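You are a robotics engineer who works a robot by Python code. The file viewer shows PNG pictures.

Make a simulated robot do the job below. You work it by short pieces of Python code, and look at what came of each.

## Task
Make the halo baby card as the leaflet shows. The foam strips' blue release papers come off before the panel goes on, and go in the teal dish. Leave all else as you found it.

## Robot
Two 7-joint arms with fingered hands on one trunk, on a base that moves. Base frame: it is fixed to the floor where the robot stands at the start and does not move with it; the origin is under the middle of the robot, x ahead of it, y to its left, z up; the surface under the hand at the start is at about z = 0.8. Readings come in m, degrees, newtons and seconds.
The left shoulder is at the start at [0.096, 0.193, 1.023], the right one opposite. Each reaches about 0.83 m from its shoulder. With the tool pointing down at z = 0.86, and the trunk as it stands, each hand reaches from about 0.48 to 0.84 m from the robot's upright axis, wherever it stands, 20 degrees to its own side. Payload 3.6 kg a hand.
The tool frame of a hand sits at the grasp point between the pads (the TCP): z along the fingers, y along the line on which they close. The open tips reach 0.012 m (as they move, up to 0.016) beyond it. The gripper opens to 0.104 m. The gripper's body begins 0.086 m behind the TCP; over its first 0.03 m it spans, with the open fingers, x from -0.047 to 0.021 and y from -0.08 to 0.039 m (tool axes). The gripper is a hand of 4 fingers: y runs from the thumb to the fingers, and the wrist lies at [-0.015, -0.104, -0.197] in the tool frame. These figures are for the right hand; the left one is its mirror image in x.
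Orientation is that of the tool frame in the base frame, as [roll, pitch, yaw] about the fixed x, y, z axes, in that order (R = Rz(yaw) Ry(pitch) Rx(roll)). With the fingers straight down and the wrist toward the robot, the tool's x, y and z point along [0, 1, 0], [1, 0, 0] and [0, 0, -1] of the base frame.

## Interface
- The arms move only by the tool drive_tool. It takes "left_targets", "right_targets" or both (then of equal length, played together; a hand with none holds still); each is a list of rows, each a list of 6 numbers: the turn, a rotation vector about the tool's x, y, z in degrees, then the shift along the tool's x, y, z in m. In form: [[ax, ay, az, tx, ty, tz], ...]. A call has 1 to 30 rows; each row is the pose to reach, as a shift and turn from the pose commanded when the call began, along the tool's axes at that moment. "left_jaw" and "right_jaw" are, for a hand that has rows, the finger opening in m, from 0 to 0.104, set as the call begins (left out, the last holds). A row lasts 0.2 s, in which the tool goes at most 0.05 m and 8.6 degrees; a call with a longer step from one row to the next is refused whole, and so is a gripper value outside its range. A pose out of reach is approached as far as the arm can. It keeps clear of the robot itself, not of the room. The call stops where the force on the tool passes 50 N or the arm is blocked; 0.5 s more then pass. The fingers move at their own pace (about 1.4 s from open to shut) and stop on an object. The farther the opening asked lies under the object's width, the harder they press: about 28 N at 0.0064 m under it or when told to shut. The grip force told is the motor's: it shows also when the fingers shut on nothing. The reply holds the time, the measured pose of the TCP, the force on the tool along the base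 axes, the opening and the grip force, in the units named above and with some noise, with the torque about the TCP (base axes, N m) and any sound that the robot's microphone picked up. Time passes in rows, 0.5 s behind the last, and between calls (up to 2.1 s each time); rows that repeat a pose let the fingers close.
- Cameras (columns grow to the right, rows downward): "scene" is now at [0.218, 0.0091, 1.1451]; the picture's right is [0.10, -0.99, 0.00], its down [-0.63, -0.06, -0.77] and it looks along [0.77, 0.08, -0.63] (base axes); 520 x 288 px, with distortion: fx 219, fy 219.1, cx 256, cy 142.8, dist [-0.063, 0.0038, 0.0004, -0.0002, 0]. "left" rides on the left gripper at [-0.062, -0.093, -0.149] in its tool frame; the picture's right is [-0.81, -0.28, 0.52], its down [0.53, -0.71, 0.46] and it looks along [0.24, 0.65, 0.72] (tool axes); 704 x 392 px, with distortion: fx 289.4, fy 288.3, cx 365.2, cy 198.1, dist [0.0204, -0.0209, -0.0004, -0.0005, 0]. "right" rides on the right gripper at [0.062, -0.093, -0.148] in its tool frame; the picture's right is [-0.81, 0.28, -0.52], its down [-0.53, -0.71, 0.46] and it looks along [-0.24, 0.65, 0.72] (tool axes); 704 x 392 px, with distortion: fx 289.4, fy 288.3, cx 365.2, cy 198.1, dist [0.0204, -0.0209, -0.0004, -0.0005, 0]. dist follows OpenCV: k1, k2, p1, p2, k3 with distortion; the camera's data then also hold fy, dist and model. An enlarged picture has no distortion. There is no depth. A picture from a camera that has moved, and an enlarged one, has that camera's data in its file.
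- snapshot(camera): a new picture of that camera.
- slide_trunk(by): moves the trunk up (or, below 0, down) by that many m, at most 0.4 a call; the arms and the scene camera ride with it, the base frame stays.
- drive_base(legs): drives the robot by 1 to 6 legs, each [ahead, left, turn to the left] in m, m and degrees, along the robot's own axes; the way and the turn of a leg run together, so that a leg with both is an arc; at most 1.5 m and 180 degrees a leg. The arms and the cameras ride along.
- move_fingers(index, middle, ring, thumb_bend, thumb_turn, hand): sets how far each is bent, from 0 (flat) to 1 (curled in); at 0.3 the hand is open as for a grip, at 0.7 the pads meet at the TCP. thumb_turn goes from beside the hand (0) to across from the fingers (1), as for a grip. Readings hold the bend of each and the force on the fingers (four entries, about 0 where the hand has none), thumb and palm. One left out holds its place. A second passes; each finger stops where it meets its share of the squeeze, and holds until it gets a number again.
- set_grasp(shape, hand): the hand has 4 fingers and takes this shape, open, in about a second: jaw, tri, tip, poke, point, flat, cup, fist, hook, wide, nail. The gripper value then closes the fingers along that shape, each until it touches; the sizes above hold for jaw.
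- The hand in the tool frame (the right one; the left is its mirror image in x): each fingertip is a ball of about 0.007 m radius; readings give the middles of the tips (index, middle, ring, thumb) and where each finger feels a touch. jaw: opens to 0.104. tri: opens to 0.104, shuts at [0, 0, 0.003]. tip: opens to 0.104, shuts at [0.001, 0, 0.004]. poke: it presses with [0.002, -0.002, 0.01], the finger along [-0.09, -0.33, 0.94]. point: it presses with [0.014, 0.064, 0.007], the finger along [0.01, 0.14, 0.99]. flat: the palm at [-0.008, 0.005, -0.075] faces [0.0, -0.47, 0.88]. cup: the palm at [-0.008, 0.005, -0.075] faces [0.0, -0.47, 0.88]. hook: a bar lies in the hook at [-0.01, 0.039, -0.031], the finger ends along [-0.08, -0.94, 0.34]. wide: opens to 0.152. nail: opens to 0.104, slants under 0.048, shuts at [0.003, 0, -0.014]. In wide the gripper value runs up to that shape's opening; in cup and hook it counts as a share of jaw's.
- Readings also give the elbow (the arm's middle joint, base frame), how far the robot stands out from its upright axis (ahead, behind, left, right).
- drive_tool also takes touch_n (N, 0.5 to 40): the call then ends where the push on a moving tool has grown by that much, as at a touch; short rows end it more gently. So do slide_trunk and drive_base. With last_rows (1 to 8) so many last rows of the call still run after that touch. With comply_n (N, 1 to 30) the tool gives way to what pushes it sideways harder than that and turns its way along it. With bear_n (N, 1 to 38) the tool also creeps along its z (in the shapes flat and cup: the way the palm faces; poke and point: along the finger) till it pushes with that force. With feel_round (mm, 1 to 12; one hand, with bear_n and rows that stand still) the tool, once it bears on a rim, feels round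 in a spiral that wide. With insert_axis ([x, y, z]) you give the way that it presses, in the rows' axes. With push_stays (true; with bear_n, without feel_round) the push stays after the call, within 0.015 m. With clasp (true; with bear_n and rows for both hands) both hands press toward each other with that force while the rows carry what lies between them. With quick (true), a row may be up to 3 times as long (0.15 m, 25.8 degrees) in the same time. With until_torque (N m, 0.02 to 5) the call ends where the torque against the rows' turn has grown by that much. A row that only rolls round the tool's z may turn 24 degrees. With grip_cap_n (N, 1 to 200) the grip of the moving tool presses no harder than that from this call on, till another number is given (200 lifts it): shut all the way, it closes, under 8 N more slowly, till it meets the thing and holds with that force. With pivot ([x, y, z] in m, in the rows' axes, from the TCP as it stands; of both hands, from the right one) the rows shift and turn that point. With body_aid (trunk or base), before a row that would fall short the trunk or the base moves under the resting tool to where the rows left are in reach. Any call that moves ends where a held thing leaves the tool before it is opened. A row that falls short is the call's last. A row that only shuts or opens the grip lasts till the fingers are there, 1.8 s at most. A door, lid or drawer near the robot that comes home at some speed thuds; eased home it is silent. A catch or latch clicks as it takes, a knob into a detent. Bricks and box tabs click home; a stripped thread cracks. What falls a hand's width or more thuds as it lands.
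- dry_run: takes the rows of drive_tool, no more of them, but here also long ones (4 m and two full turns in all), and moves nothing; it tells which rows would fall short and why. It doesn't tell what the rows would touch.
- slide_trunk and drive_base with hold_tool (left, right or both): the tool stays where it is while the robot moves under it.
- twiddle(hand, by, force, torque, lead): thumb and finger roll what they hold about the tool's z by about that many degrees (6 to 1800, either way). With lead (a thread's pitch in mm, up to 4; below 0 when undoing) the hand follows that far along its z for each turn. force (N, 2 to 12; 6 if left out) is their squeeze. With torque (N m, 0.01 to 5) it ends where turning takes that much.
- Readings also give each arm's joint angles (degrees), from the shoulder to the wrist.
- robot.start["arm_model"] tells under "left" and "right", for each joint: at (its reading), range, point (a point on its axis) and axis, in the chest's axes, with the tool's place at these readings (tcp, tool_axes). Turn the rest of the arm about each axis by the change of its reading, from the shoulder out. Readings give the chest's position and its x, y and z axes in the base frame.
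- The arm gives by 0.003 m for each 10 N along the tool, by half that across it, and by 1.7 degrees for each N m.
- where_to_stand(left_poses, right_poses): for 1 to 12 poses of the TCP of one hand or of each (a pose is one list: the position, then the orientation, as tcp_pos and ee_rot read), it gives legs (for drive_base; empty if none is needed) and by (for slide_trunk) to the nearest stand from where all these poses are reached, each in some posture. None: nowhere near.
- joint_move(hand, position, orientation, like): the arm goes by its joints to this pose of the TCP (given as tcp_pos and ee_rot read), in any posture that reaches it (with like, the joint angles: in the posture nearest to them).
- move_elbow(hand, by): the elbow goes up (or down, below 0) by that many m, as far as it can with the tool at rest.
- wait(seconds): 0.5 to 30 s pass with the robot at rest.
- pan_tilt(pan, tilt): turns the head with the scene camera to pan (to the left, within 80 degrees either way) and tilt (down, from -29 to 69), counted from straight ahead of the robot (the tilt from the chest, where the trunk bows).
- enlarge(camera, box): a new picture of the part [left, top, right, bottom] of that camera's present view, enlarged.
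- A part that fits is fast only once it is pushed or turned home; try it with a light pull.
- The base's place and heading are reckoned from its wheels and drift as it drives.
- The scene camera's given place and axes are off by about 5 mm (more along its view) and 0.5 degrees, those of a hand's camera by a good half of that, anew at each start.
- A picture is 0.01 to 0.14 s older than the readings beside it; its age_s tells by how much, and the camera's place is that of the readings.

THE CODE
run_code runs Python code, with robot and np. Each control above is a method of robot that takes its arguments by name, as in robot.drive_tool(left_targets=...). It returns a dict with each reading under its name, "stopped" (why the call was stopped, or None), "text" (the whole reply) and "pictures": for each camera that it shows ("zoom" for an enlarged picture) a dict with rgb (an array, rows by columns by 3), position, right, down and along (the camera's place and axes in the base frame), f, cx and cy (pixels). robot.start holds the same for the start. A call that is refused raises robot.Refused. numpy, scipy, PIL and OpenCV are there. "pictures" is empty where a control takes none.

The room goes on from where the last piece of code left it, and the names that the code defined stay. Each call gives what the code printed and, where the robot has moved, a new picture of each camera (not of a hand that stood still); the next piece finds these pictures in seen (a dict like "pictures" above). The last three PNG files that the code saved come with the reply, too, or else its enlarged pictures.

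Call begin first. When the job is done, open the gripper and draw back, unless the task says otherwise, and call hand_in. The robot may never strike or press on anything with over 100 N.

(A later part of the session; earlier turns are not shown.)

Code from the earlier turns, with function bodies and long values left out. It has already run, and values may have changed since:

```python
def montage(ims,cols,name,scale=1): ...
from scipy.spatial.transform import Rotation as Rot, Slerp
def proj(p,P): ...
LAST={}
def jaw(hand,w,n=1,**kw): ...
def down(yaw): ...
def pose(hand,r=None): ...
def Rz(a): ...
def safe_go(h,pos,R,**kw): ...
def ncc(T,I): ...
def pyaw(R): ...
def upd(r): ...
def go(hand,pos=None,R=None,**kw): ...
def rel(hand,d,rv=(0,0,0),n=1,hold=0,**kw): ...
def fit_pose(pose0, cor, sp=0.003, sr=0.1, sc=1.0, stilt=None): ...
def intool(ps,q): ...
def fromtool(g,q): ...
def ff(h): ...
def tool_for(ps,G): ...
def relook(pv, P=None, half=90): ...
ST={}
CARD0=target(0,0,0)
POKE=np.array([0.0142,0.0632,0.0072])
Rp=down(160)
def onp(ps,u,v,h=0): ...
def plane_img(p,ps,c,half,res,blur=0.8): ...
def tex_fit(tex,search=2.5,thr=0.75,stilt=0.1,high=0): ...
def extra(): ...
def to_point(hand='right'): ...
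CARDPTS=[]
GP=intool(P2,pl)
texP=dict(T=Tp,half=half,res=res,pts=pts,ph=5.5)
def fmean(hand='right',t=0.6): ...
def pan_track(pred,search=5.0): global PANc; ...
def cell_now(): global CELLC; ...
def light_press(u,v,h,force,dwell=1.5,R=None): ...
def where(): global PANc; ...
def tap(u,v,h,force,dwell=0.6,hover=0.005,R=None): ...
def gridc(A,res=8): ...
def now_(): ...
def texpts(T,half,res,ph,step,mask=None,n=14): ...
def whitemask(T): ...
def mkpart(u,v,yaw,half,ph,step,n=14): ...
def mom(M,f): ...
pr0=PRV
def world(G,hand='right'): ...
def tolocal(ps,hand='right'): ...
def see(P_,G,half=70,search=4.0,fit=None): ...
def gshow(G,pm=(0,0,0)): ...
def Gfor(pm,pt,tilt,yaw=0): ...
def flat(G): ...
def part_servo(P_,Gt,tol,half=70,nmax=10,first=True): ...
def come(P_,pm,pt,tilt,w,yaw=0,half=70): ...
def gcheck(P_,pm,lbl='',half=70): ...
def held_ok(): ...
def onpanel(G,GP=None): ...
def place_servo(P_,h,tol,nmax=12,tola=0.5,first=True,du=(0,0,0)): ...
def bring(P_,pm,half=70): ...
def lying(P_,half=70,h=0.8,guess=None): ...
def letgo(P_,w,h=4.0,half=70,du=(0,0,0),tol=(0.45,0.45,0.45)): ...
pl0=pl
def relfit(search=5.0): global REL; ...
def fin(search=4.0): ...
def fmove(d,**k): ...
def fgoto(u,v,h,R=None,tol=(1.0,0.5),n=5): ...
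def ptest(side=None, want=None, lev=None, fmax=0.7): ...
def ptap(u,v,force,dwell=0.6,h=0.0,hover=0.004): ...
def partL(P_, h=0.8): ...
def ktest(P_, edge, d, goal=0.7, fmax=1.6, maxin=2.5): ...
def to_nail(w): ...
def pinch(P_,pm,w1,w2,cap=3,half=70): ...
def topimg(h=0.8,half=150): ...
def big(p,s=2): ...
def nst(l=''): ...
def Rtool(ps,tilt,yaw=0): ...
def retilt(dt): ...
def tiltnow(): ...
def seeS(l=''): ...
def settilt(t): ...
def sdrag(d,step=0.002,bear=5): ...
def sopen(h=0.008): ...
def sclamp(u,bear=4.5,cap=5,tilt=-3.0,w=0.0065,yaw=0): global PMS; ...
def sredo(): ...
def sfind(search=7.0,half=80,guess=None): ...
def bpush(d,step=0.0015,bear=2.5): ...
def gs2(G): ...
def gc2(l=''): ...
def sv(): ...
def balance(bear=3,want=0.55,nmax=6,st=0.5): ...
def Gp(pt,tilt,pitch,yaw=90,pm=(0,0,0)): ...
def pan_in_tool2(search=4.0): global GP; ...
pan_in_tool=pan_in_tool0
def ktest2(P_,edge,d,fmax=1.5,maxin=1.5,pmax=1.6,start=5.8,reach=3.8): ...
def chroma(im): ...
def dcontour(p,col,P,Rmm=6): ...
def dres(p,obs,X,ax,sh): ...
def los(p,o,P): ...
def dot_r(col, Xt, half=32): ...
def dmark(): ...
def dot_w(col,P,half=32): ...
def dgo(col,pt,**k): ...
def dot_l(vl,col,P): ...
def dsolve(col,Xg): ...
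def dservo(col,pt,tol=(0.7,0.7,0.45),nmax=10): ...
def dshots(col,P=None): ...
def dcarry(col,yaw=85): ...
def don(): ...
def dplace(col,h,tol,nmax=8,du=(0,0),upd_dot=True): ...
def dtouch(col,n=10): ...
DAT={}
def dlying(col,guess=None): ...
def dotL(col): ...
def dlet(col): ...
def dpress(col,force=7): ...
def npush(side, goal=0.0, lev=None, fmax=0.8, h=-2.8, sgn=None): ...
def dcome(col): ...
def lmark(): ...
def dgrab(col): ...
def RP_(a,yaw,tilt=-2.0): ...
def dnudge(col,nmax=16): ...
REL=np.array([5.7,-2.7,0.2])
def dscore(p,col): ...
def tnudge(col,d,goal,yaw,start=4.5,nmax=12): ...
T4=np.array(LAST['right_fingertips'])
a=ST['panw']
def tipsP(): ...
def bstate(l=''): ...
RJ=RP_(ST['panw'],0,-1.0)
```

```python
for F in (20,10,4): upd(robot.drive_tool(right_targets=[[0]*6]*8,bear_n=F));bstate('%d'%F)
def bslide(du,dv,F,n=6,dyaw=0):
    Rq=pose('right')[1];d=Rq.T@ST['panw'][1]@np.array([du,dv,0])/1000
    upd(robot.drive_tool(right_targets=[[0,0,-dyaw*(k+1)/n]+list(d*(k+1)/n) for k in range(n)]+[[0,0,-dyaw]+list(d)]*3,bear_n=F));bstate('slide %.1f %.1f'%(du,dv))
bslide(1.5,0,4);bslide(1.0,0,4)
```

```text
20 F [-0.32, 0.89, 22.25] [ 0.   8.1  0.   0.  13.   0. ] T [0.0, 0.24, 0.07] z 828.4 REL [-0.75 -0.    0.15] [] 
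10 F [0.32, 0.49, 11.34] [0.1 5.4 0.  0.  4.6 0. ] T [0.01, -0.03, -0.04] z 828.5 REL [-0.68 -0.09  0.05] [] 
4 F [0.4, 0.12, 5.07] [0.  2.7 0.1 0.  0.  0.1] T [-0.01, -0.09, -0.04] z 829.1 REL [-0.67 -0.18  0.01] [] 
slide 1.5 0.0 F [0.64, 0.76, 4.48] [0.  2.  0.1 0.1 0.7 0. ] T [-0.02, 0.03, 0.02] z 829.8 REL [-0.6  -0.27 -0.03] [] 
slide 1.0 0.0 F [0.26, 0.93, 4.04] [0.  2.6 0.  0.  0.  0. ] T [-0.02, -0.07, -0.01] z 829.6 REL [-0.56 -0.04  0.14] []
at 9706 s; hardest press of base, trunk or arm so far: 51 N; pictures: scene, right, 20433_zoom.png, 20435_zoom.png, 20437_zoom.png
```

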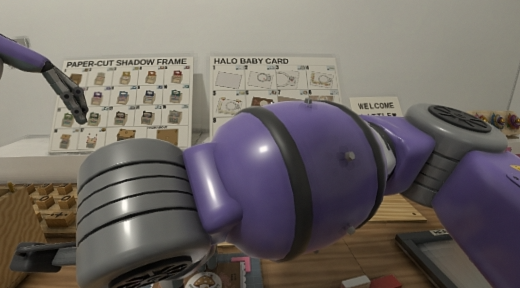

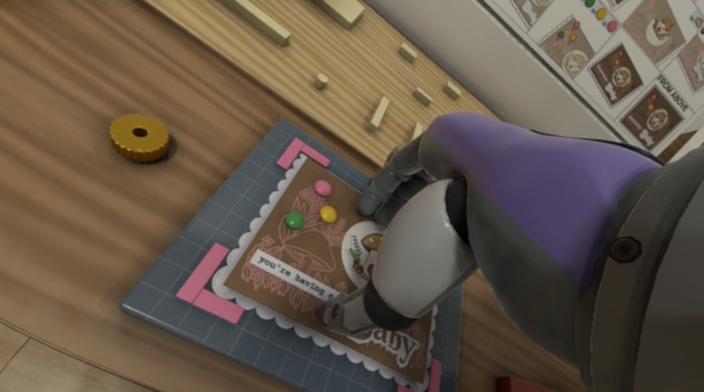

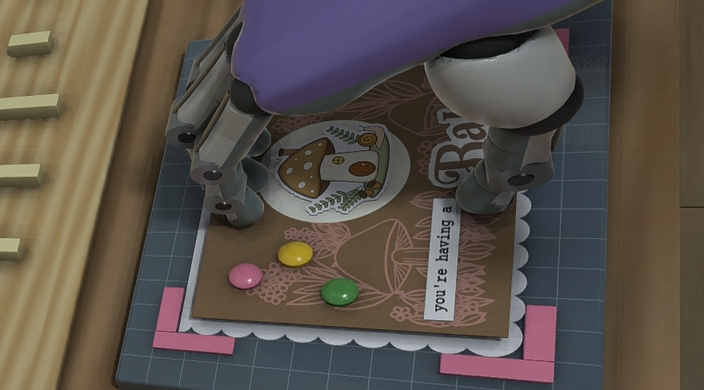

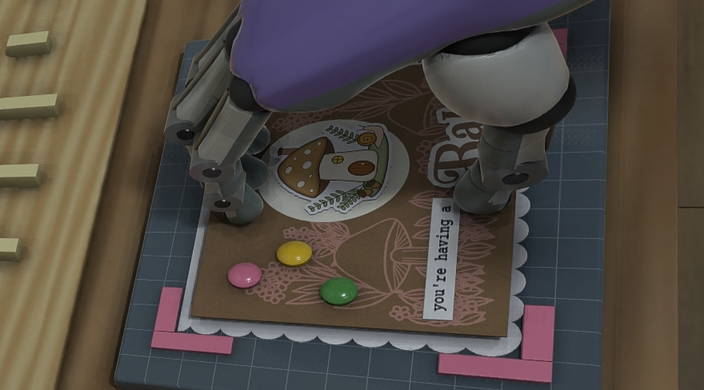

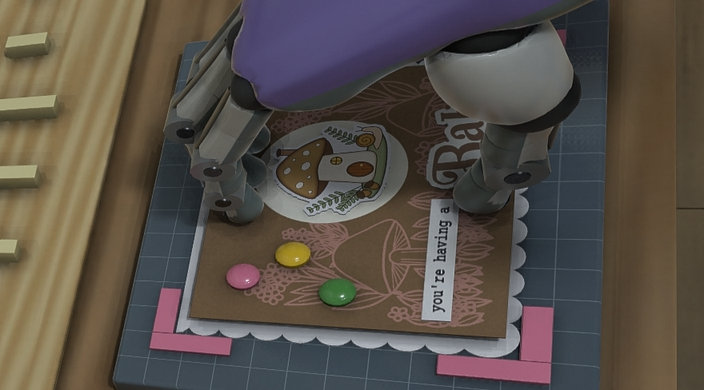

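```python
rel('right',[0,0,0.006],n=3);rel('right',[0,0,0.035],n=4)
safe_go('right',[0.40,-0.05,0.875],down(160));to_point();print(fin(7.0))
print(ptest(0),REL.round(2));now_()
```

```text
[ 5.7469 30.5786 52.6989]
test: loose force 0.0 moved 0.41 finger [-70.8   8.4  -3.4] None now [-0.25 -0.14  0.05]
False [-0.25 -0.14  0.05]
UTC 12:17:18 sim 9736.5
at 9738 s; hardest press of base, trunk or arm so far: 51 N; pictures: scene, right, 20463_zoom.png, 20466_zoom.png, 20467_zoom.png
```

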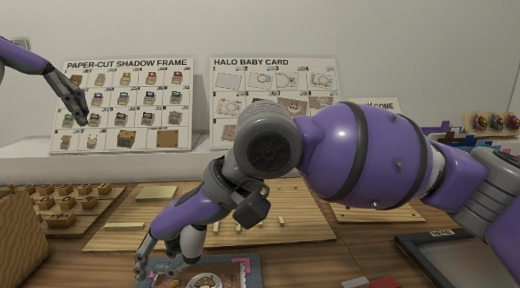

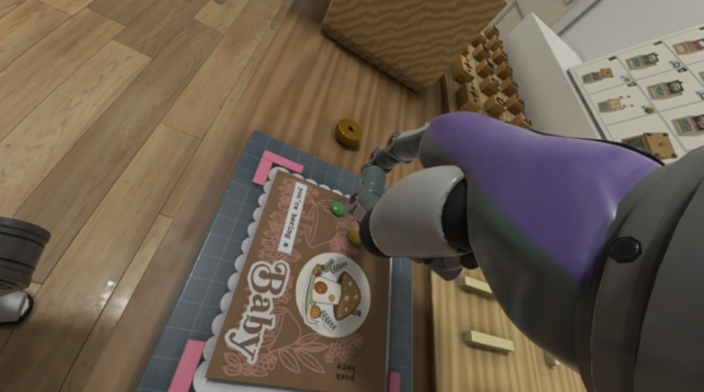

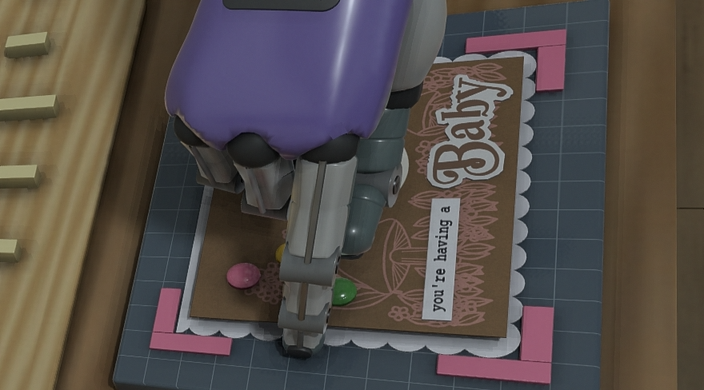

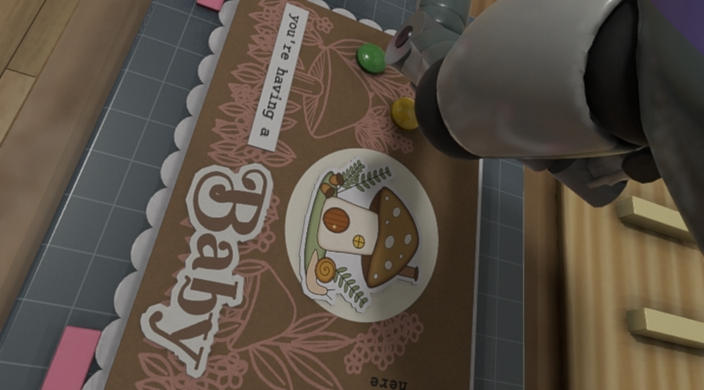

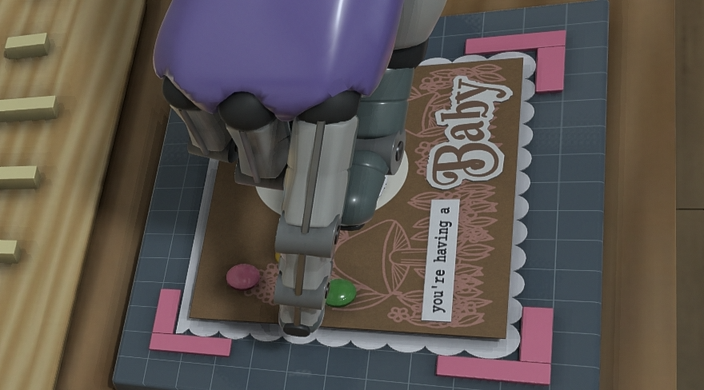

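```python
print(np.round([CARD0[1].T@(m_['X']-CARD0[0])*1000 for m_ in CARDPTS],0).tolist())
npush(0,goal=1.4,sgn=1,lev=0.0,h=-2.2);print(REL.round(2));now_()
```

```text
[[-67.0, 50.0, 0.0], [-67.0, 38.0, 0.0], [-67.0, 27.0, 0.0], [-67.0, 16.0, 0.0], [-67.0, 5.0, 0.0], [-67.0, -6.0, 0.0], [-67.0, -17.0, 0.0], [-67.0, -28.0, 0.0], [-67.0, -39.0, 0.0], [67.0, 50.0, 0.0], [67.0, 39.0, 0.0], [67.0, 27.0, 0.0], [67.0, 16.0, 0.0], [67.0, 5.0, 0.0], [67.0, -6.0, 0.0], [67.0, -17.0, 0.0], [67.0, -28.0, 0.0], [67.0, -39.0, 0.0], [-56.0, -51.0, 0.0], [-45.0, -51.0, 0.0], [-33.0, -51.0, 0.0], [-22.0, -51.0, 0.0], [-11.0, -51.0, 0.0], [0.0, -51.0, 0.0], [11.0, -51.0, 0.0], [22.0, -51.0, 0.0], [33.0, -51.0, 0.0], [45.0, -51.0, 0.0], [56.0, -51.0, 0.0]]
push: False force 0.2 finger [-69.2   0.1  -2.5] lev 0.0
[ 1.11 -0.14 -0.06]
[ 1.11 -0.14 -0.06]
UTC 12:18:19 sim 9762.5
at 9763 s; hardest press of base, trunk or arm so far: 51 N; pictures: scene, right, 20488_zoom.png, 20490_zoom.png, 20493_zoom.png
```

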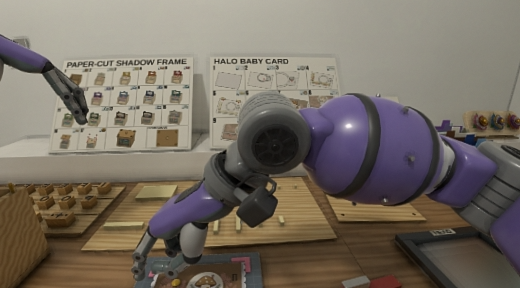

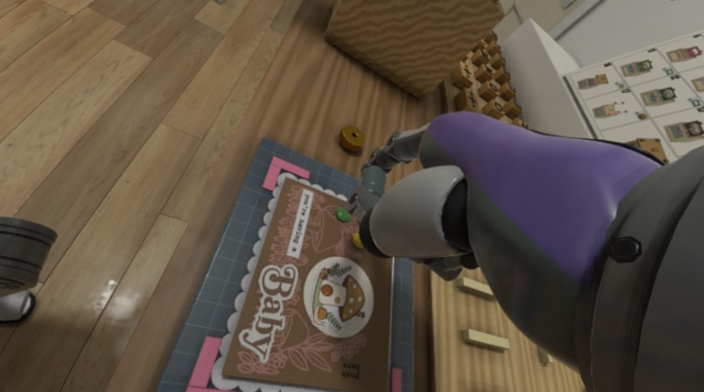

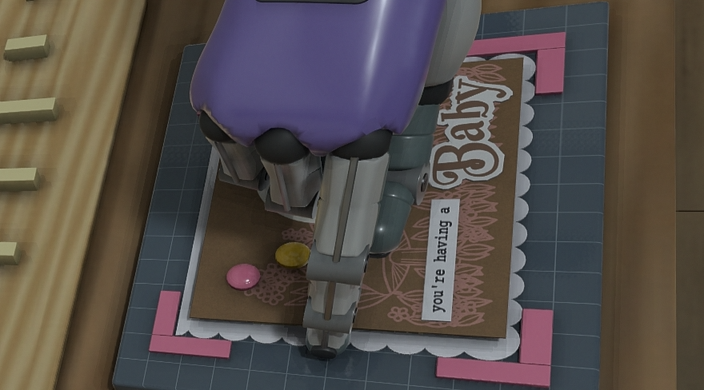

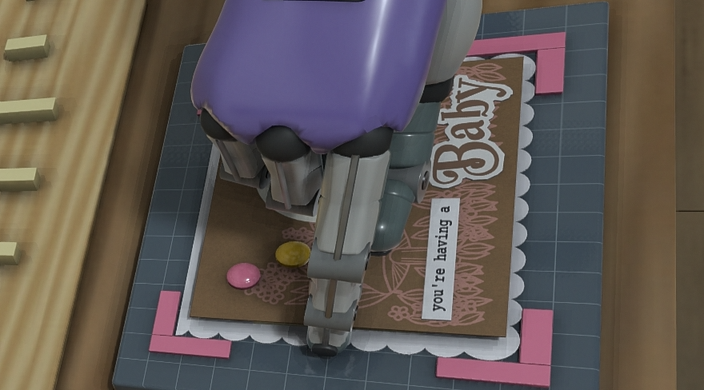

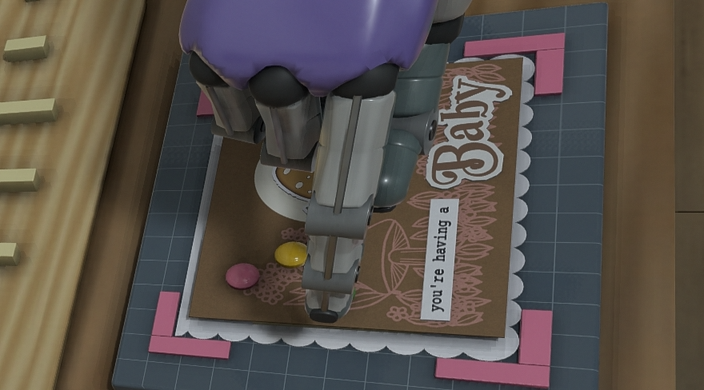

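```python
go('right',onp(ST['panw'],0,0,55)-Rp@POKE,Rp);fin(7.0);to_nail(0.020)
DAT['green']=np.array([-49.25,0.1]);ST['Xh']=np.array([0.0032,-0.001,-0.005]);p=DAT['green']
R_=RP_(ST['panw'],88,-1.8);safe_go('right',onp(ST['panw'],*p,14)-R_@ST['Xh'],R_);pan_in_tool(7)
for h in (7,2.8,2.4):
    fmove(np.r_[p,h]-don(),n=3,touch_n=1.5);pan_in_tool(5);print(don().round(2))
for k in range(4):
    e=p-don()[:2]
    if np.abs(e).max()<0.7: break
    fmove(np.r_[e,0],n=2);pan_in_tool(5);print(don().round(2))
upd(robot.drive_tool(right_targets=[[0]*6]*10,bear_n=2));nst('bear');pan_in_tool(5);print(don().round(2),relfit().round(2))
montage([ST['vp'],ST['vl']],2,'a0.png')
```

```text
[-49.3    1.12   6.39]
[-49.38   0.24   4.13]
[-49.18   0.23   0.74]
bear z 811.2 w 0.0197 [0.1 2.8] F [0.43, -0.13, 2.28] touch [None, [2.0, -18.9, -6.9]] tips [[3.0, 17.7, -13.1], [2.8, -18.0, -14.8]] 
[-49.1    0.11   0.96] [ 1.14 -0.28 -0.1 ]
at 9784 s; hardest press of base, trunk or arm so far: 51 N; pictures: scene, right, a0.png
```

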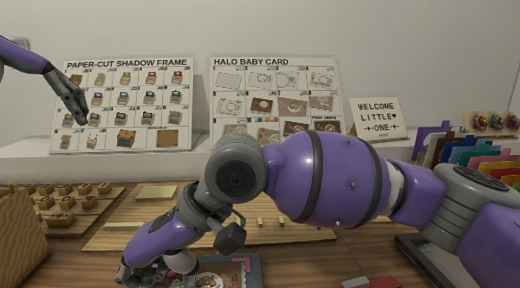

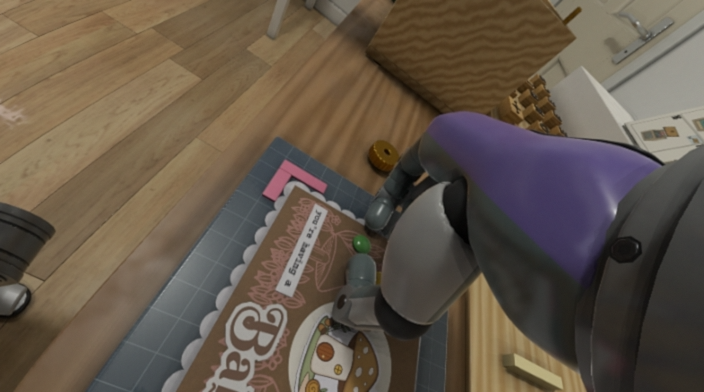

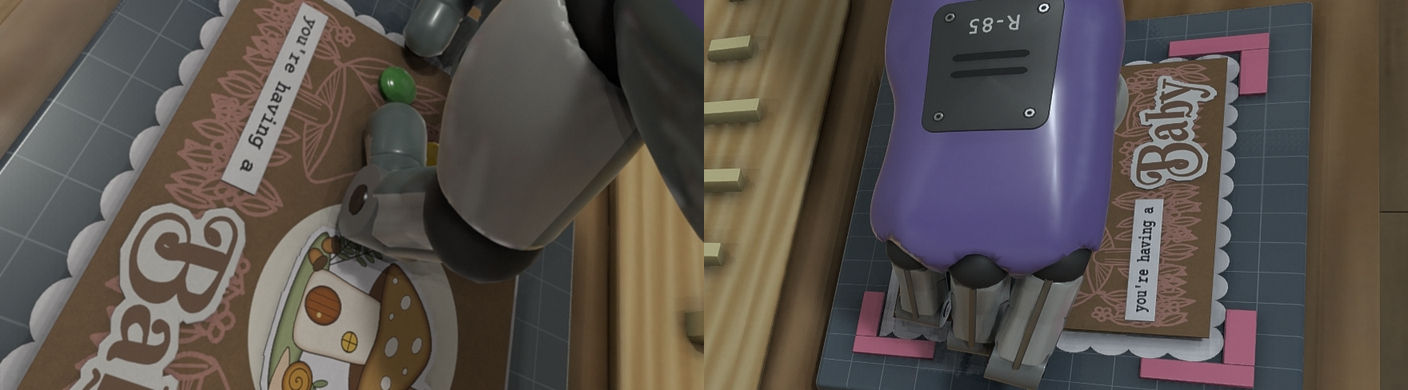

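```python
def pan_held(search=4.0,stilt=0.15):
    global GP
    pred=fromtool(GP,pr0);v_=relook(pr0,pred[0],170);ST['vp']=v_
    p2,n,e=tex_fit(texP,search=search,thr=0.7,stilt=stilt)([v_],pred)
    if n<5: raise RuntimeError('panel lost')
    GP=intool(p2,pr0);w=world(GP);a=ST['pan0'];r=a[1].T@(w[0]-a[0])*1000;an=Rot.from_matrix(a[1].T@w[1]).as_euler('xyz',degrees=True)
    hs=[round((onp(w,uu,0)-a[0])[2]*1000,1) for uu in (-60,60)];print('   panel',r.round(1),an.round(1),'left/right height',hs,n,round(e,2));return r,an
ST['pan0']=ST['panw']
upd(robot.drive_tool(right_targets=[[0]*6]*6,bear_n=2.5,right_jaw=0.0135,grip_cap_n=4));nst('near')
upd(robot.drive_tool(right_targets=[[0]*6]*8,bear_n=2.5,right_jaw=0.003,grip_cap_n=4));nst('shut');pan_held()
for k in range(3):
    if ff('right')[[0,4]].min()<0.5: break
    rel('right',[0,0,0.0015],n=2,hold=1);nst('up');pan_held()
montage([ST['vp'],relook(pl0,ST['panL'][0],115)],2,'a0.png')
```

```text
near z 810.2 w 0.0121 [0.  0.1] F [0.12, -0.45, 1.19] touch None tips [[4.0, 11.7, -15.7], [1.7, -13.1, -16.6]] stopped in row 3 (right hand): the held thing left the tool; the commanded pose is now the measured one
shut z 810.0 w 0.0092 [3.6 3.1] F [0.17, 0.09, 2.27] touch [[4.1, 6.9, -8.1], [2.5, -6.3, -9.7]] tips [[2.5, 11.1, -14.0], [1.8, -10.8, -15.4]] 
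   panel [-0.6 -0.4  0.3] [-0.2 -0.   0.1] left/right height [np.float64(0.3), np.float64(0.4)] 15 0.07
up z 810.0 w 0.0088 [2.1 2. ] F [0.5, -1.1, -0.4] touch [[4.3, 7.0, -7.7], [3.1, -5.0, -8.9]] tips [[2.5, 11.1, -14.0], [1.8, -10.8, -15.4]] 
   panel [0.7 1.  0. ] [0.2 0.2 0.5] left/right height [np.float64(0.2), np.float64(-0.2)] 15 0.05
up z 812.0 w 0.0088 [2.2 2. ] F [0.0, 0.0, -0.5] touch [[3.8, 6.4, -7.8], [3.8, -6.1, -9.0]] tips [[2.5, 11.1, -14.0], [1.8, -10.8, -15.4]] 
   panel [-0.5  1.   1.8] [1.2 0.4 0.7] left/right height [np.float64(2.2), np.float64(1.4)] 15 0.05
up z 813.6 w 0.0088 [2.1 1.8] F [-0.3, 0.2, -0.7] touch [[4.1, 6.7, -8.3], [3.7, -6.4, -9.0]] tips [[2.5, 11.1, -14.0], [1.8, -10.8, -15.4]] 
   panel [-1.4  1.3  3.3] [1.3 0.5 0.7] left/right height [np.float64(3.8), np.float64(2.8)] 15 0.04
at 9797 s; hardest press of base, trunk or arm so far: 51 N; pictures: scene, right, a0.png
```

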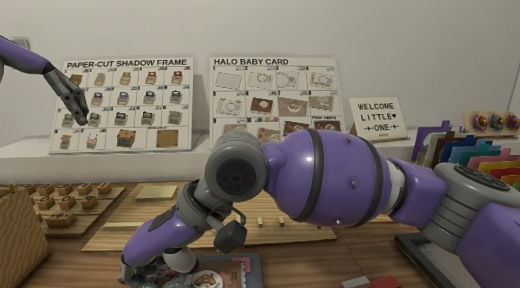

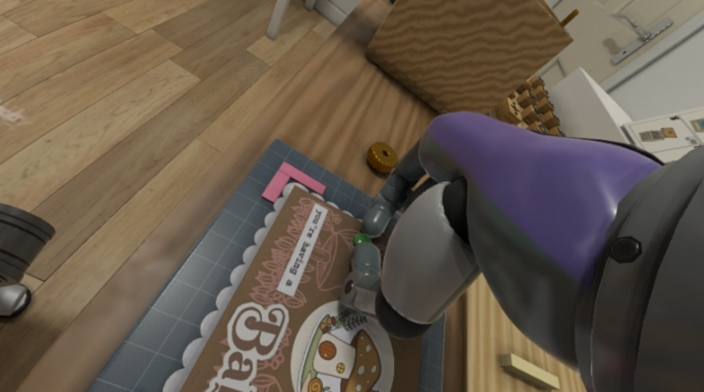

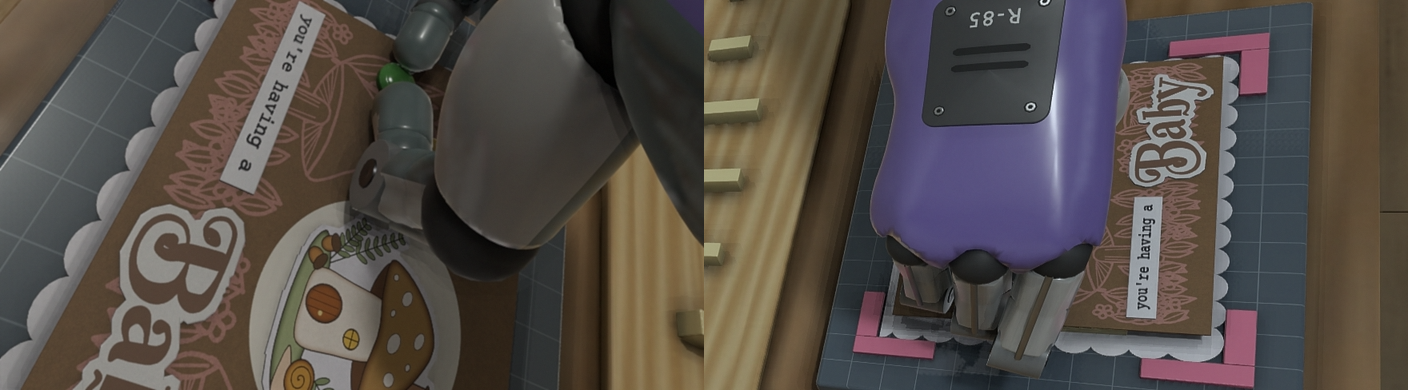

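```python
rel('right',[0,0,0.018],n=5);nst('up');pan_held();ims=[relook(pl0,ST['panL'][0],115)]
rel('right',[0,0,-0.017],n=5);nst('down');r,an=pan_held()
def card_in_tool(search=0.006):
    # card from its scallops in the right camera's last picture
    v_=ST['vp'];C=fromtool(tolocal(ST['cardw']),pr0);cor=[]
    for it,s in enumerate((search,0.0035)):
        cor=[]
        for m_ in CARDPTS:
            mm=CARD0[1].T@(m_['X']-CARD0[0]);X=C[0]+C[1]@mm
            if mm[1]>-0.045 and not (mm[0]<0 and mm[1]<-0.015): continue
            q=m_['ob'][0][0];t=plane_img(q,(m_['X'],CARD0[1]),(0,0),(2.6,2.6),0.2).astype('f4');I=plane_img(v_,(X,C[1]),(0,0),(s*1000+1,)*2,0.2).astype('f4')
            if I.sum(2).min()==0: continue
            r=ncc(t-t.mean((0,1)),I-I.mean((0,1)))
            if r and r[1]>0.8: cor.append((v_,mm,proj(v_,onp((X,C[1]),r[0][1]*0.2,-r[0][0]*0.2))))
        if len(cor)<3: return None
        C,e=fit_pose(C,cor,sp=0.0015,stilt=0.003)
    return intool(C,pr0),len(cor)
a=ST['pan0'];Rc=a[1]@Rz(0.1);ST['cardw']=(a[0]-Rc@np.array([1.14,-0.28,4.75])/1000,Rc)
o=card_in_tool()
if o: GC=o[0];print((GC[1].T@(GP[0]-GC[0])*1000).round(2),Rot.from_matrix(GC[1].T@GP[1]).as_euler('xyz',degrees=True).round(2),o[1])
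montage(ims+[ST['vp']],2,'a0.png')
```

```text
up z 832.7 w 0.0088 [2.1 1.7] F [-0.4, -0.4, -0.5] touch [[4.1, 7.2, -7.7], [2.3, -5.4, -8.9]] tips [[2.5, 11.1, -14.0], [1.8, -10.8, -15.4]] 
   panel [-1.1  2.6 22.4] [1.8 0.5 0.7] left/right height [np.float64(22.9), np.float64(21.9)] 15 0.05
down z 814.4 w 0.0088 [2.1 1.8] F [0.4, 0.0, -0.9] touch [[4.0, 6.7, -8.1], [2.8, -6.0, -7.8]] tips [[2.5, 11.1, -14.0], [2.8, -10.7, -15.4]] 
   panel [-1.7 -1.4  4. ] [ 2.7  0.7 -1.6] left/right height [np.float64(4.8), np.float64(3.3)] 15 0.04
at 9804 s; hardest press of base, trunk or arm so far: 51 N; pictures: scene, a0.png
```

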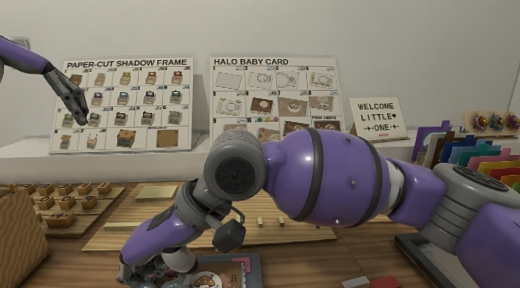

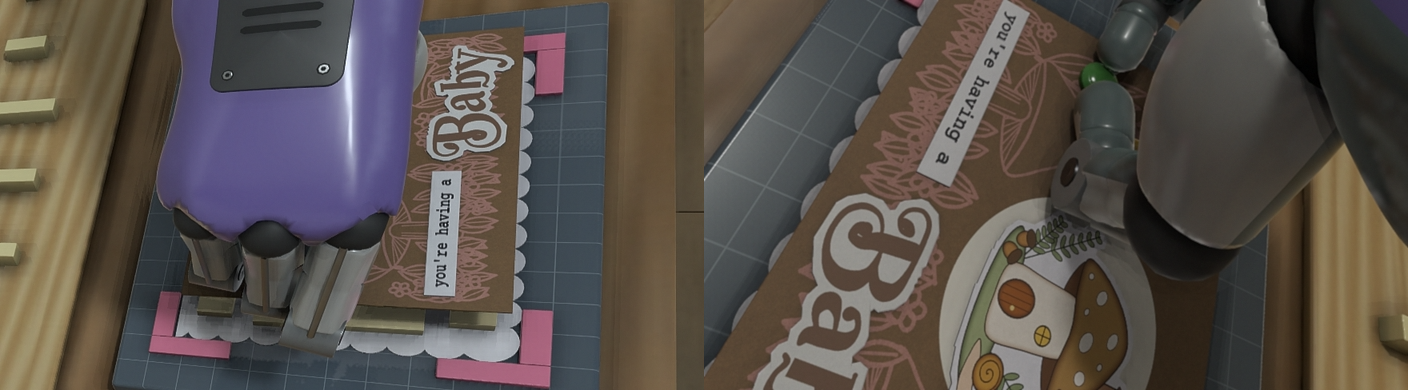

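```python
def pan_to(h,n=3,**k):
    C=ST['cardw'];tg=(onp(C,0,0,4.75+h),C[1]);tp_,R_=tool_for(tg,GP);c,Rq=pose('right')
    rel('right',tp_-c,np.degrees(Rot.from_matrix(R_@Rq.T).as_rotvec()),n=n,hold=1,**k);held_ok();return pan_held()
pan_to(3.5);pan_to(2.5);r,an=pan_to(1.5)
try: print(relfit().round(2))
except Exception as e: print(e)
upd(robot.drive_tool(right_targets=[[0]*6]*8,bear_n=3));nst('bear');pan_held();print(extra(),relfit().round(2))
upd(robot.drive_tool(right_targets=[[0]*6]*10,bear_n=8));nst('bear');pan_held();print(extra(),relfit().round(2))
montage([ST['vl'],ST['vp']],2,'a0.png')
```

```text
panel [-0.7  0.4  2.8] [0.  0.5 0.2] left/right height [np.float64(3.3), np.float64(2.2)] 15 0.04
   panel [ 0.  -0.5  2.5] [0.2 0.1 0.3] left/right height [np.float64(2.6), np.float64(2.4)] 15 0.04
   panel [-0.9  4.9  2. ] [-2.7 -1.1  4.9] left/right height [np.float64(0.8), np.float64(3.1)] 9 0.18
[-0.55  5.11  4.98]
bear z 809.9 w 0.0087 [4.  3.9] F [0.07, -0.45, 2.43] touch [[3.6, 6.7, -8.2], [3.7, -5.5, -8.8]] tips [[2.5, 11.1, -14.0], [2.5, -11.0, -15.9]] 
   panel [-1.9  3.2  0.4] [-0.1 -0.2  3.5] left/right height [np.float64(0.2), np.float64(0.6)] 15 0.03
[] [-1.15  3.46  3.35]
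bear z 808.8 w 0.0085 [8.6 5.6] F [0.2, -1.1, 7.22] touch [[4.0, 8.6, -6.6], [3.0, -6.4, -9.4]] tips [[2.5, 11.1, -14.0], [2.5, -11.0, -15.9]] 
   panel [-2.3  3.2 -0.6] [-0.3 -0.3  3.5] left/right height [np.float64(-1.0), np.float64(-0.3)] 15 0.06
[] [-1.21  3.33  3.32]
at 9820 s; hardest press of base, trunk or arm so far: 51 N; pictures: scene, right, a0.png
```

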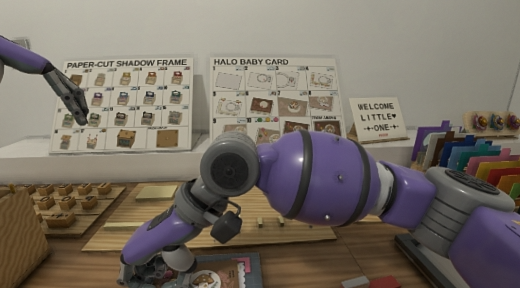

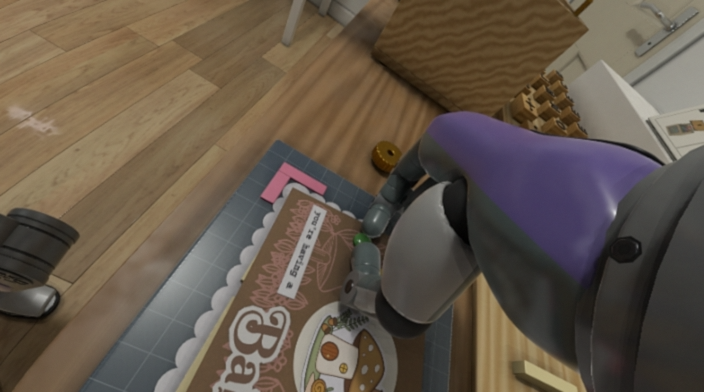

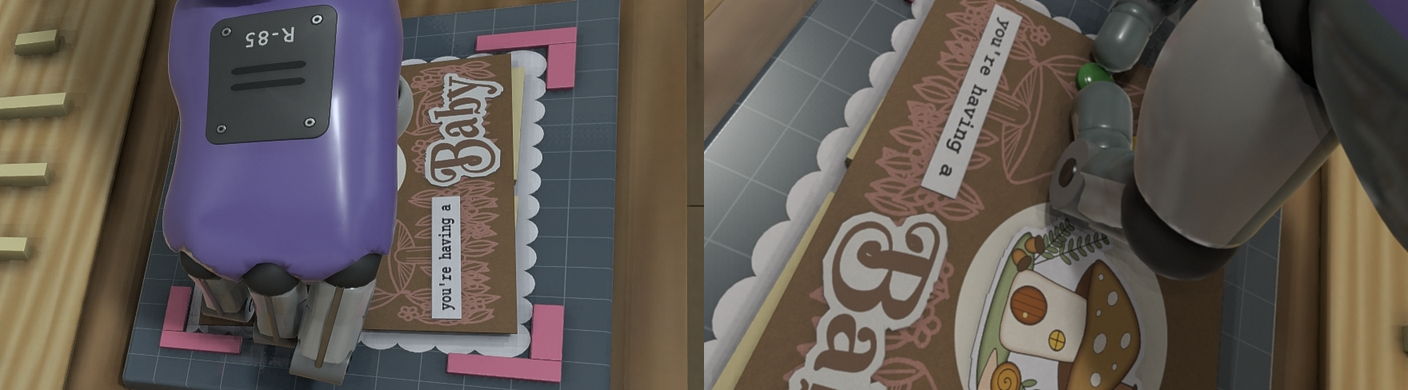

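```python
upd(robot.drive_tool(right_targets=[[0]*6]*6,bear_n=1.5));nst('ease')
for k in range(3):
    rel('right',[0,0,0.0015],n=2,hold=1);nst('up');r,an=pan_held()
    if ff('right')[[0,4]].min()<0.5: break
```

```text
ease z 810.6 w 0.0076 [5.5 2.6] F [0.31, 0.22, 3.55] touch [[4.1, 7.4, -6.6], [3.1, -6.4, -7.9]] tips [[3.5, 11.1, -12.9], [2.5, -11.0, -15.9]] 
up z 811.0 w 0.0077 [3.5 3.3] F [-0.1, 0.5, 1.0] touch [[4.0, 6.0, -7.9], [2.7, -5.6, -8.3]] tips [[3.5, 11.1, -12.9], [3.3, -11.6, -16.1]] 
   panel [-3.2  3.   0.4] [-0.  -0.1  3.2] left/right height [np.float64(0.3), np.float64(0.5)] 15 0.04
up z 813.6 w 0.0076 [3.4 3.4] F [0.3, 0.4, 0.2] touch [[4.4, 5.8, -7.5], [3.2, -5.2, -8.1]] tips [[3.5, 11.1, -12.9], [3.3, -11.6, -16.1]] 
   panel [-3.4  3.6  0.5] [-0.1 -0.1  3.2] left/right height [np.float64(0.4), np.float64(0.6)] 15 0.04
up z 815.8 w 0.0076 [3.4 3.2] F [0.5, 0.6, 0.4] touch [[4.0, 6.0, -8.0], [3.2, -4.9, -8.0]] tips [[3.5, 11.1, -12.9], [3.3, -11.6, -16.1]] 
   panel [-3.7  2.5  0.5] [-0.  -0.1  3.2] left/right height [np.float64(0.3), np.float64(0.6)] 17 0.05
at 9829 s; hardest press of base, trunk or arm so far: 51 N; pictures: scene, right, 20545_zoom.png, 20547_zoom.png, 20549_zoom.png
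```

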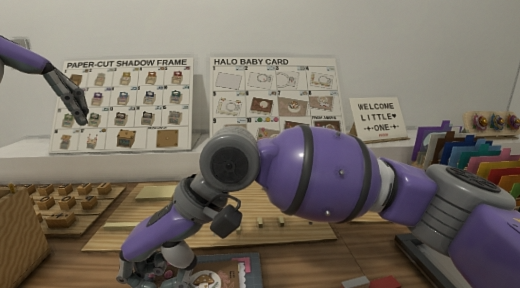

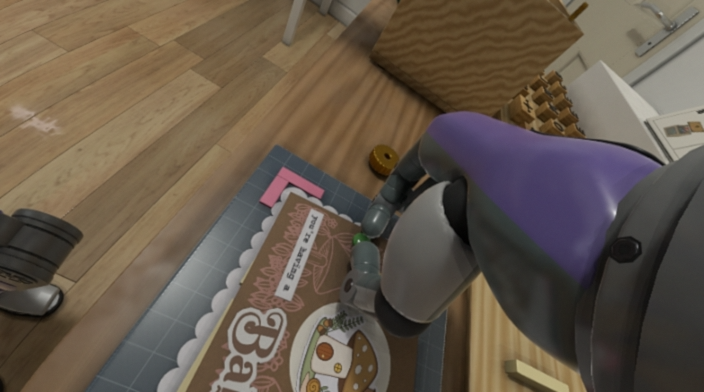

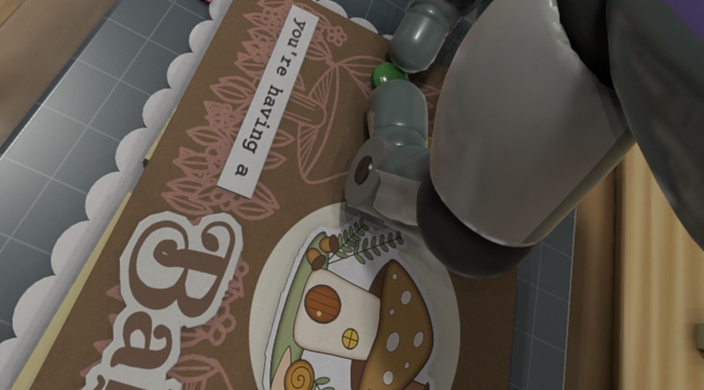

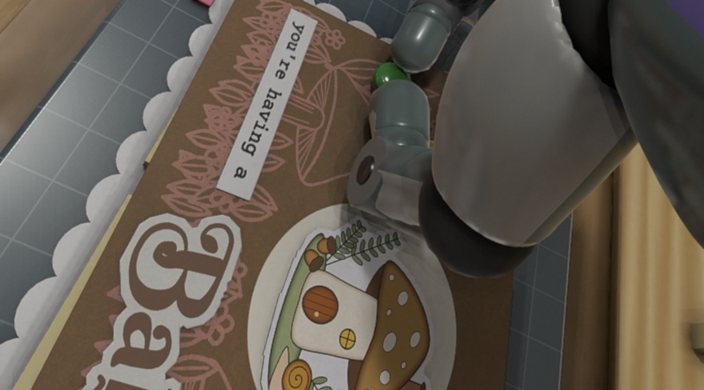

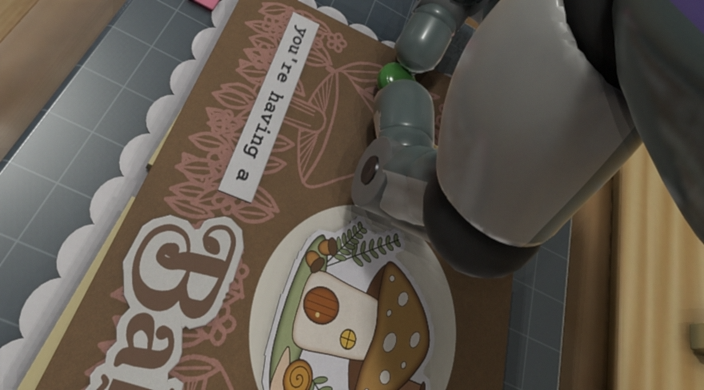

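```python
w_=world(GP);ST['panw']=(w_[0],Rz(pyaw(w_[1])-90));pan_in_tool(5)
ST['Xh']=dot_r('green',np.array([0.0035,-0.001,-0.006]));print(ST['Xh']*1000,ST['n'],don().round(2))
R_=RP_(ST['panw'],86,-1.8);c,Rq=pose('right');go('right',c+Rq@ST['Xh']-R_@ST['Xh']+[0,0,0.001],R_);pan_in_tool(5);print(don().round(2));nst()
dplace('green',3.6,(0.5,0.5,0.8),8);print(ST['Xh']*1000,ST['n'],don().round(2))
montage([dmark(),ST['vp']],2,'a0.png')
```

```text
[ 3.8643 -2.0594 -6.    ] (39, 0.05) [-46.78  -0.75   6.54]
[-47.25   0.06   6.65]
 z 817.0 w 0.0066 [3.4 3.4] F [-0.1, -0.2, 0.1] touch [[4.0, 4.9, -7.8], [3.6, -6.4, -6.7]] tips [[4.6, 10.4, -13.6], [1.8, -11.9, -14.9]] 
   0 [0.74 0.06 3.02] [0. 0. 0.] [3.4 3.4] 0.1
   1 [ 0.85 -0.02  1.5 ] [0. 0. 0.] [3.5 3.7] 0.0
   2 [-0.03  0.11  0.67] [0. 0. 0.] [3.7 3.5] -0.3
servo ok after 2 [-0.03  0.11  0.67] [0. 0. 0.]
[ 3.832  -1.1308 -6.    ] (44, 0.08) [-49.23   0.21   4.27]
at 9840 s; hardest press of base, trunk or arm so far: 51 N; pictures: scene, right, a0.png
```

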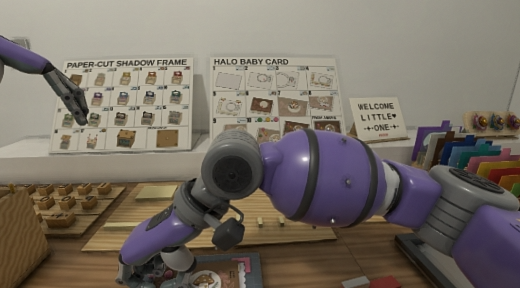

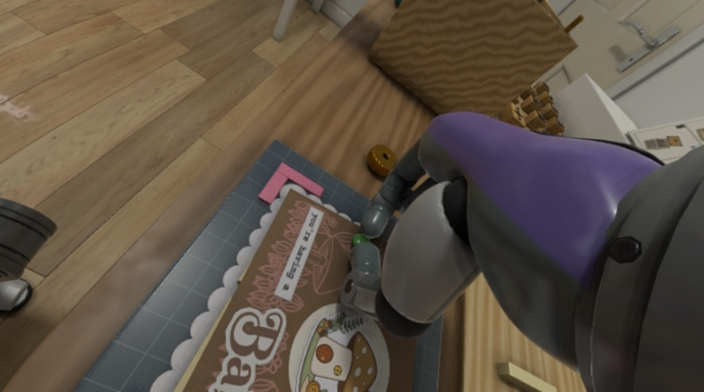

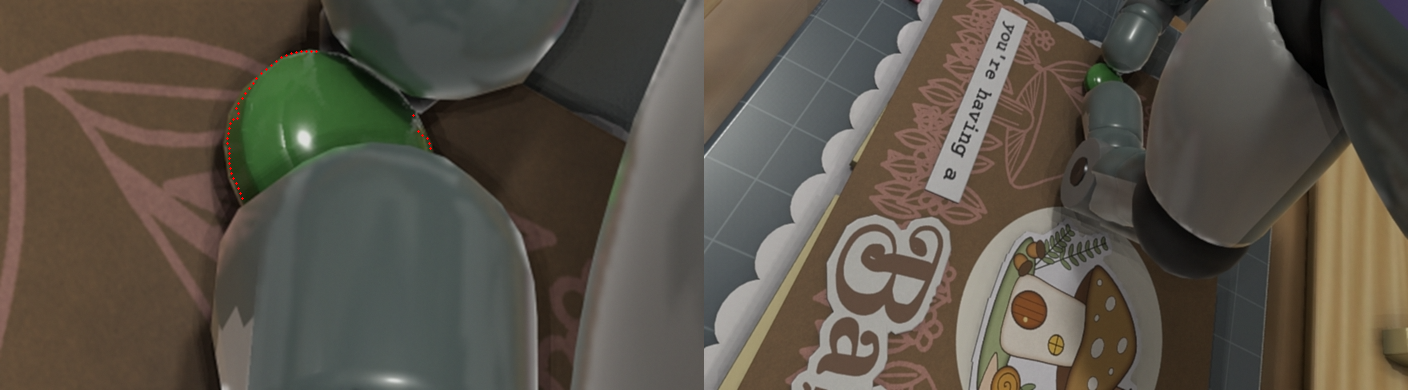

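```python
dplace('green',3.3,(0.5,0.5,0.7),8,du=(0.7,-0.2))
t=dtouch('green');ST['Xh']=dot_r('green',ST['Xh']);print(don().round(2))
REL=np.array([-1.2,3.3,3.3]);dlet('green');now_()
```

```text
0 [-0.69  0.28  1.07] [0. 0. 0.] [3.7 3.5] -0.3
   1 [ 0.54 -1.19  0.58] [0. 0. 0.] [3.2 3.3] -0.5
   2 [-0.43  0.33 -1.15] [0. 0. 0.] [3.2 3.2] 0.4
   3 [-0.33  0.29 -0.28] [0. 0. 0.] [3.2 3.2] -0.5
servo ok after 3 [-0.33  0.29 -0.28] [0. 0. 0.]
0 [-48.8    0.18   3.04] [ 0.42 -0.14  0.37] [3.2 3.2]
1 [-47.97  -0.94   3.03] [-0.04 -0.32  0.04] [3.3 3.1]
2 [-47.99  -0.93   3.01] [ 0.15 -0.21  0.09] [3.3 3.1]
3 [-47.91  -0.92   2.2 ] [0.21 0.11 0.16] [3.  2.9]
4 [-48.16  -0.81   1.27] [0.43 0.13 0.87] [3.7 3.4]
[-48.45  -0.52   1.28]
open z 811.1 w 0.0129 [0.  1.5] F [0.19, -0.05, 0.77] touch [None, [3.1, -15.5, -6.2]] tips [[4.1, 13.3, -13.4], [2.8, -14.1, -14.7]] 
green lies at [-49.46   0.16] off [-0.26  0.06] (100, 0.12)
left camera [-49.3   -0.34] [-0.1  -0.44] [-1.2   2.08  2.65]
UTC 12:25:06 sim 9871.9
at 9874 s; hardest press of base, trunk or arm so far: 51 N; pictures: scene, right, a0.png
```

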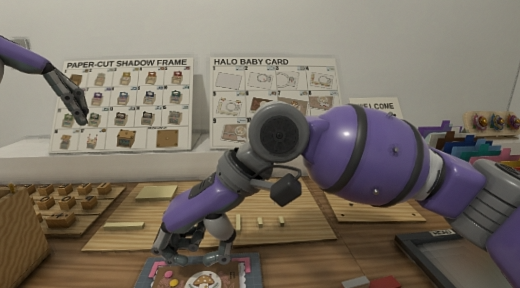

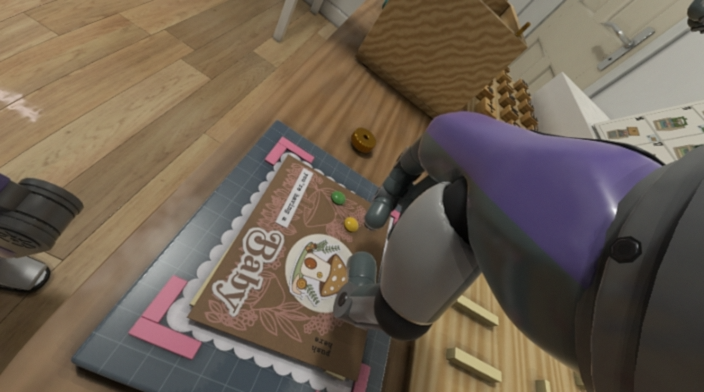

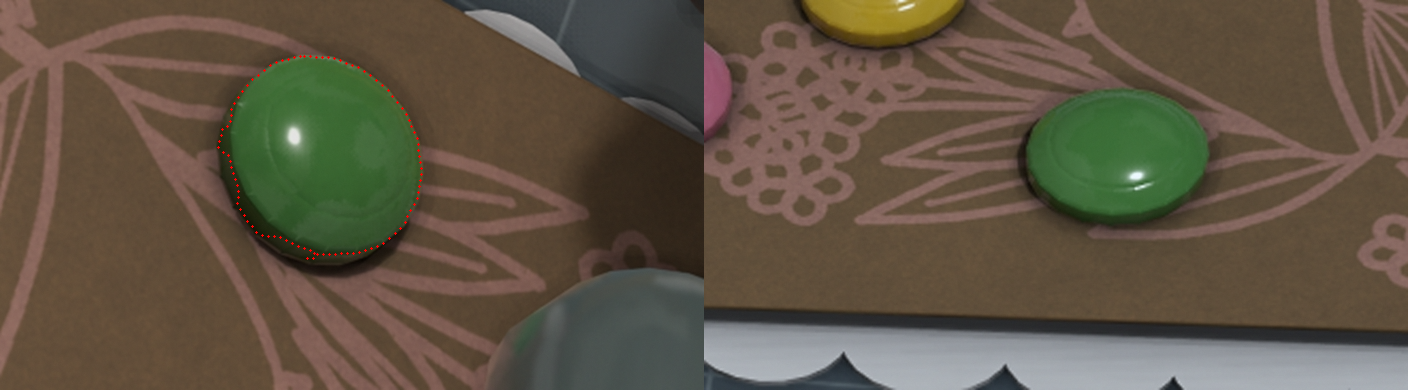

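```python
safe_go('right',[0.40,-0.05,0.87],down(160));to_point();print(fin(7.0))
npush(1,goal=0.0,lev=36.0,h=-2.3)
npush(0,goal=0.0,h=-2.3);now_()
```

```text
[ 6.6119 27.2002 50.4117]
right t=9883.1 pos=[0.4313, -0.0838, 0.8442] rot=[-180.0, -0.3, 160.4] F=[-0.1, 1.2, 0.1] w=0.0001 gf=0.1 ff=[0.0, 0.1, 0.1, 0.0, 0.0, 0.1]
   err [ 0.0005 -0.0017 -0.0028]
push: False force 0.0 finger [35.9 53.2 -2.6] lev 36.0
[-1.95 -0.17  1.21]
push: False force 0.1 finger [-67.1   8.1  -2.1] lev 7.4
[0.54 0.1  0.89]
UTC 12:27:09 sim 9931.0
at 9932 s; hardest press of base, trunk or arm so far: 51 N; pictures: scene, right, 20650_zoom.png, 20652_zoom.png, 20655_zoom.png
```

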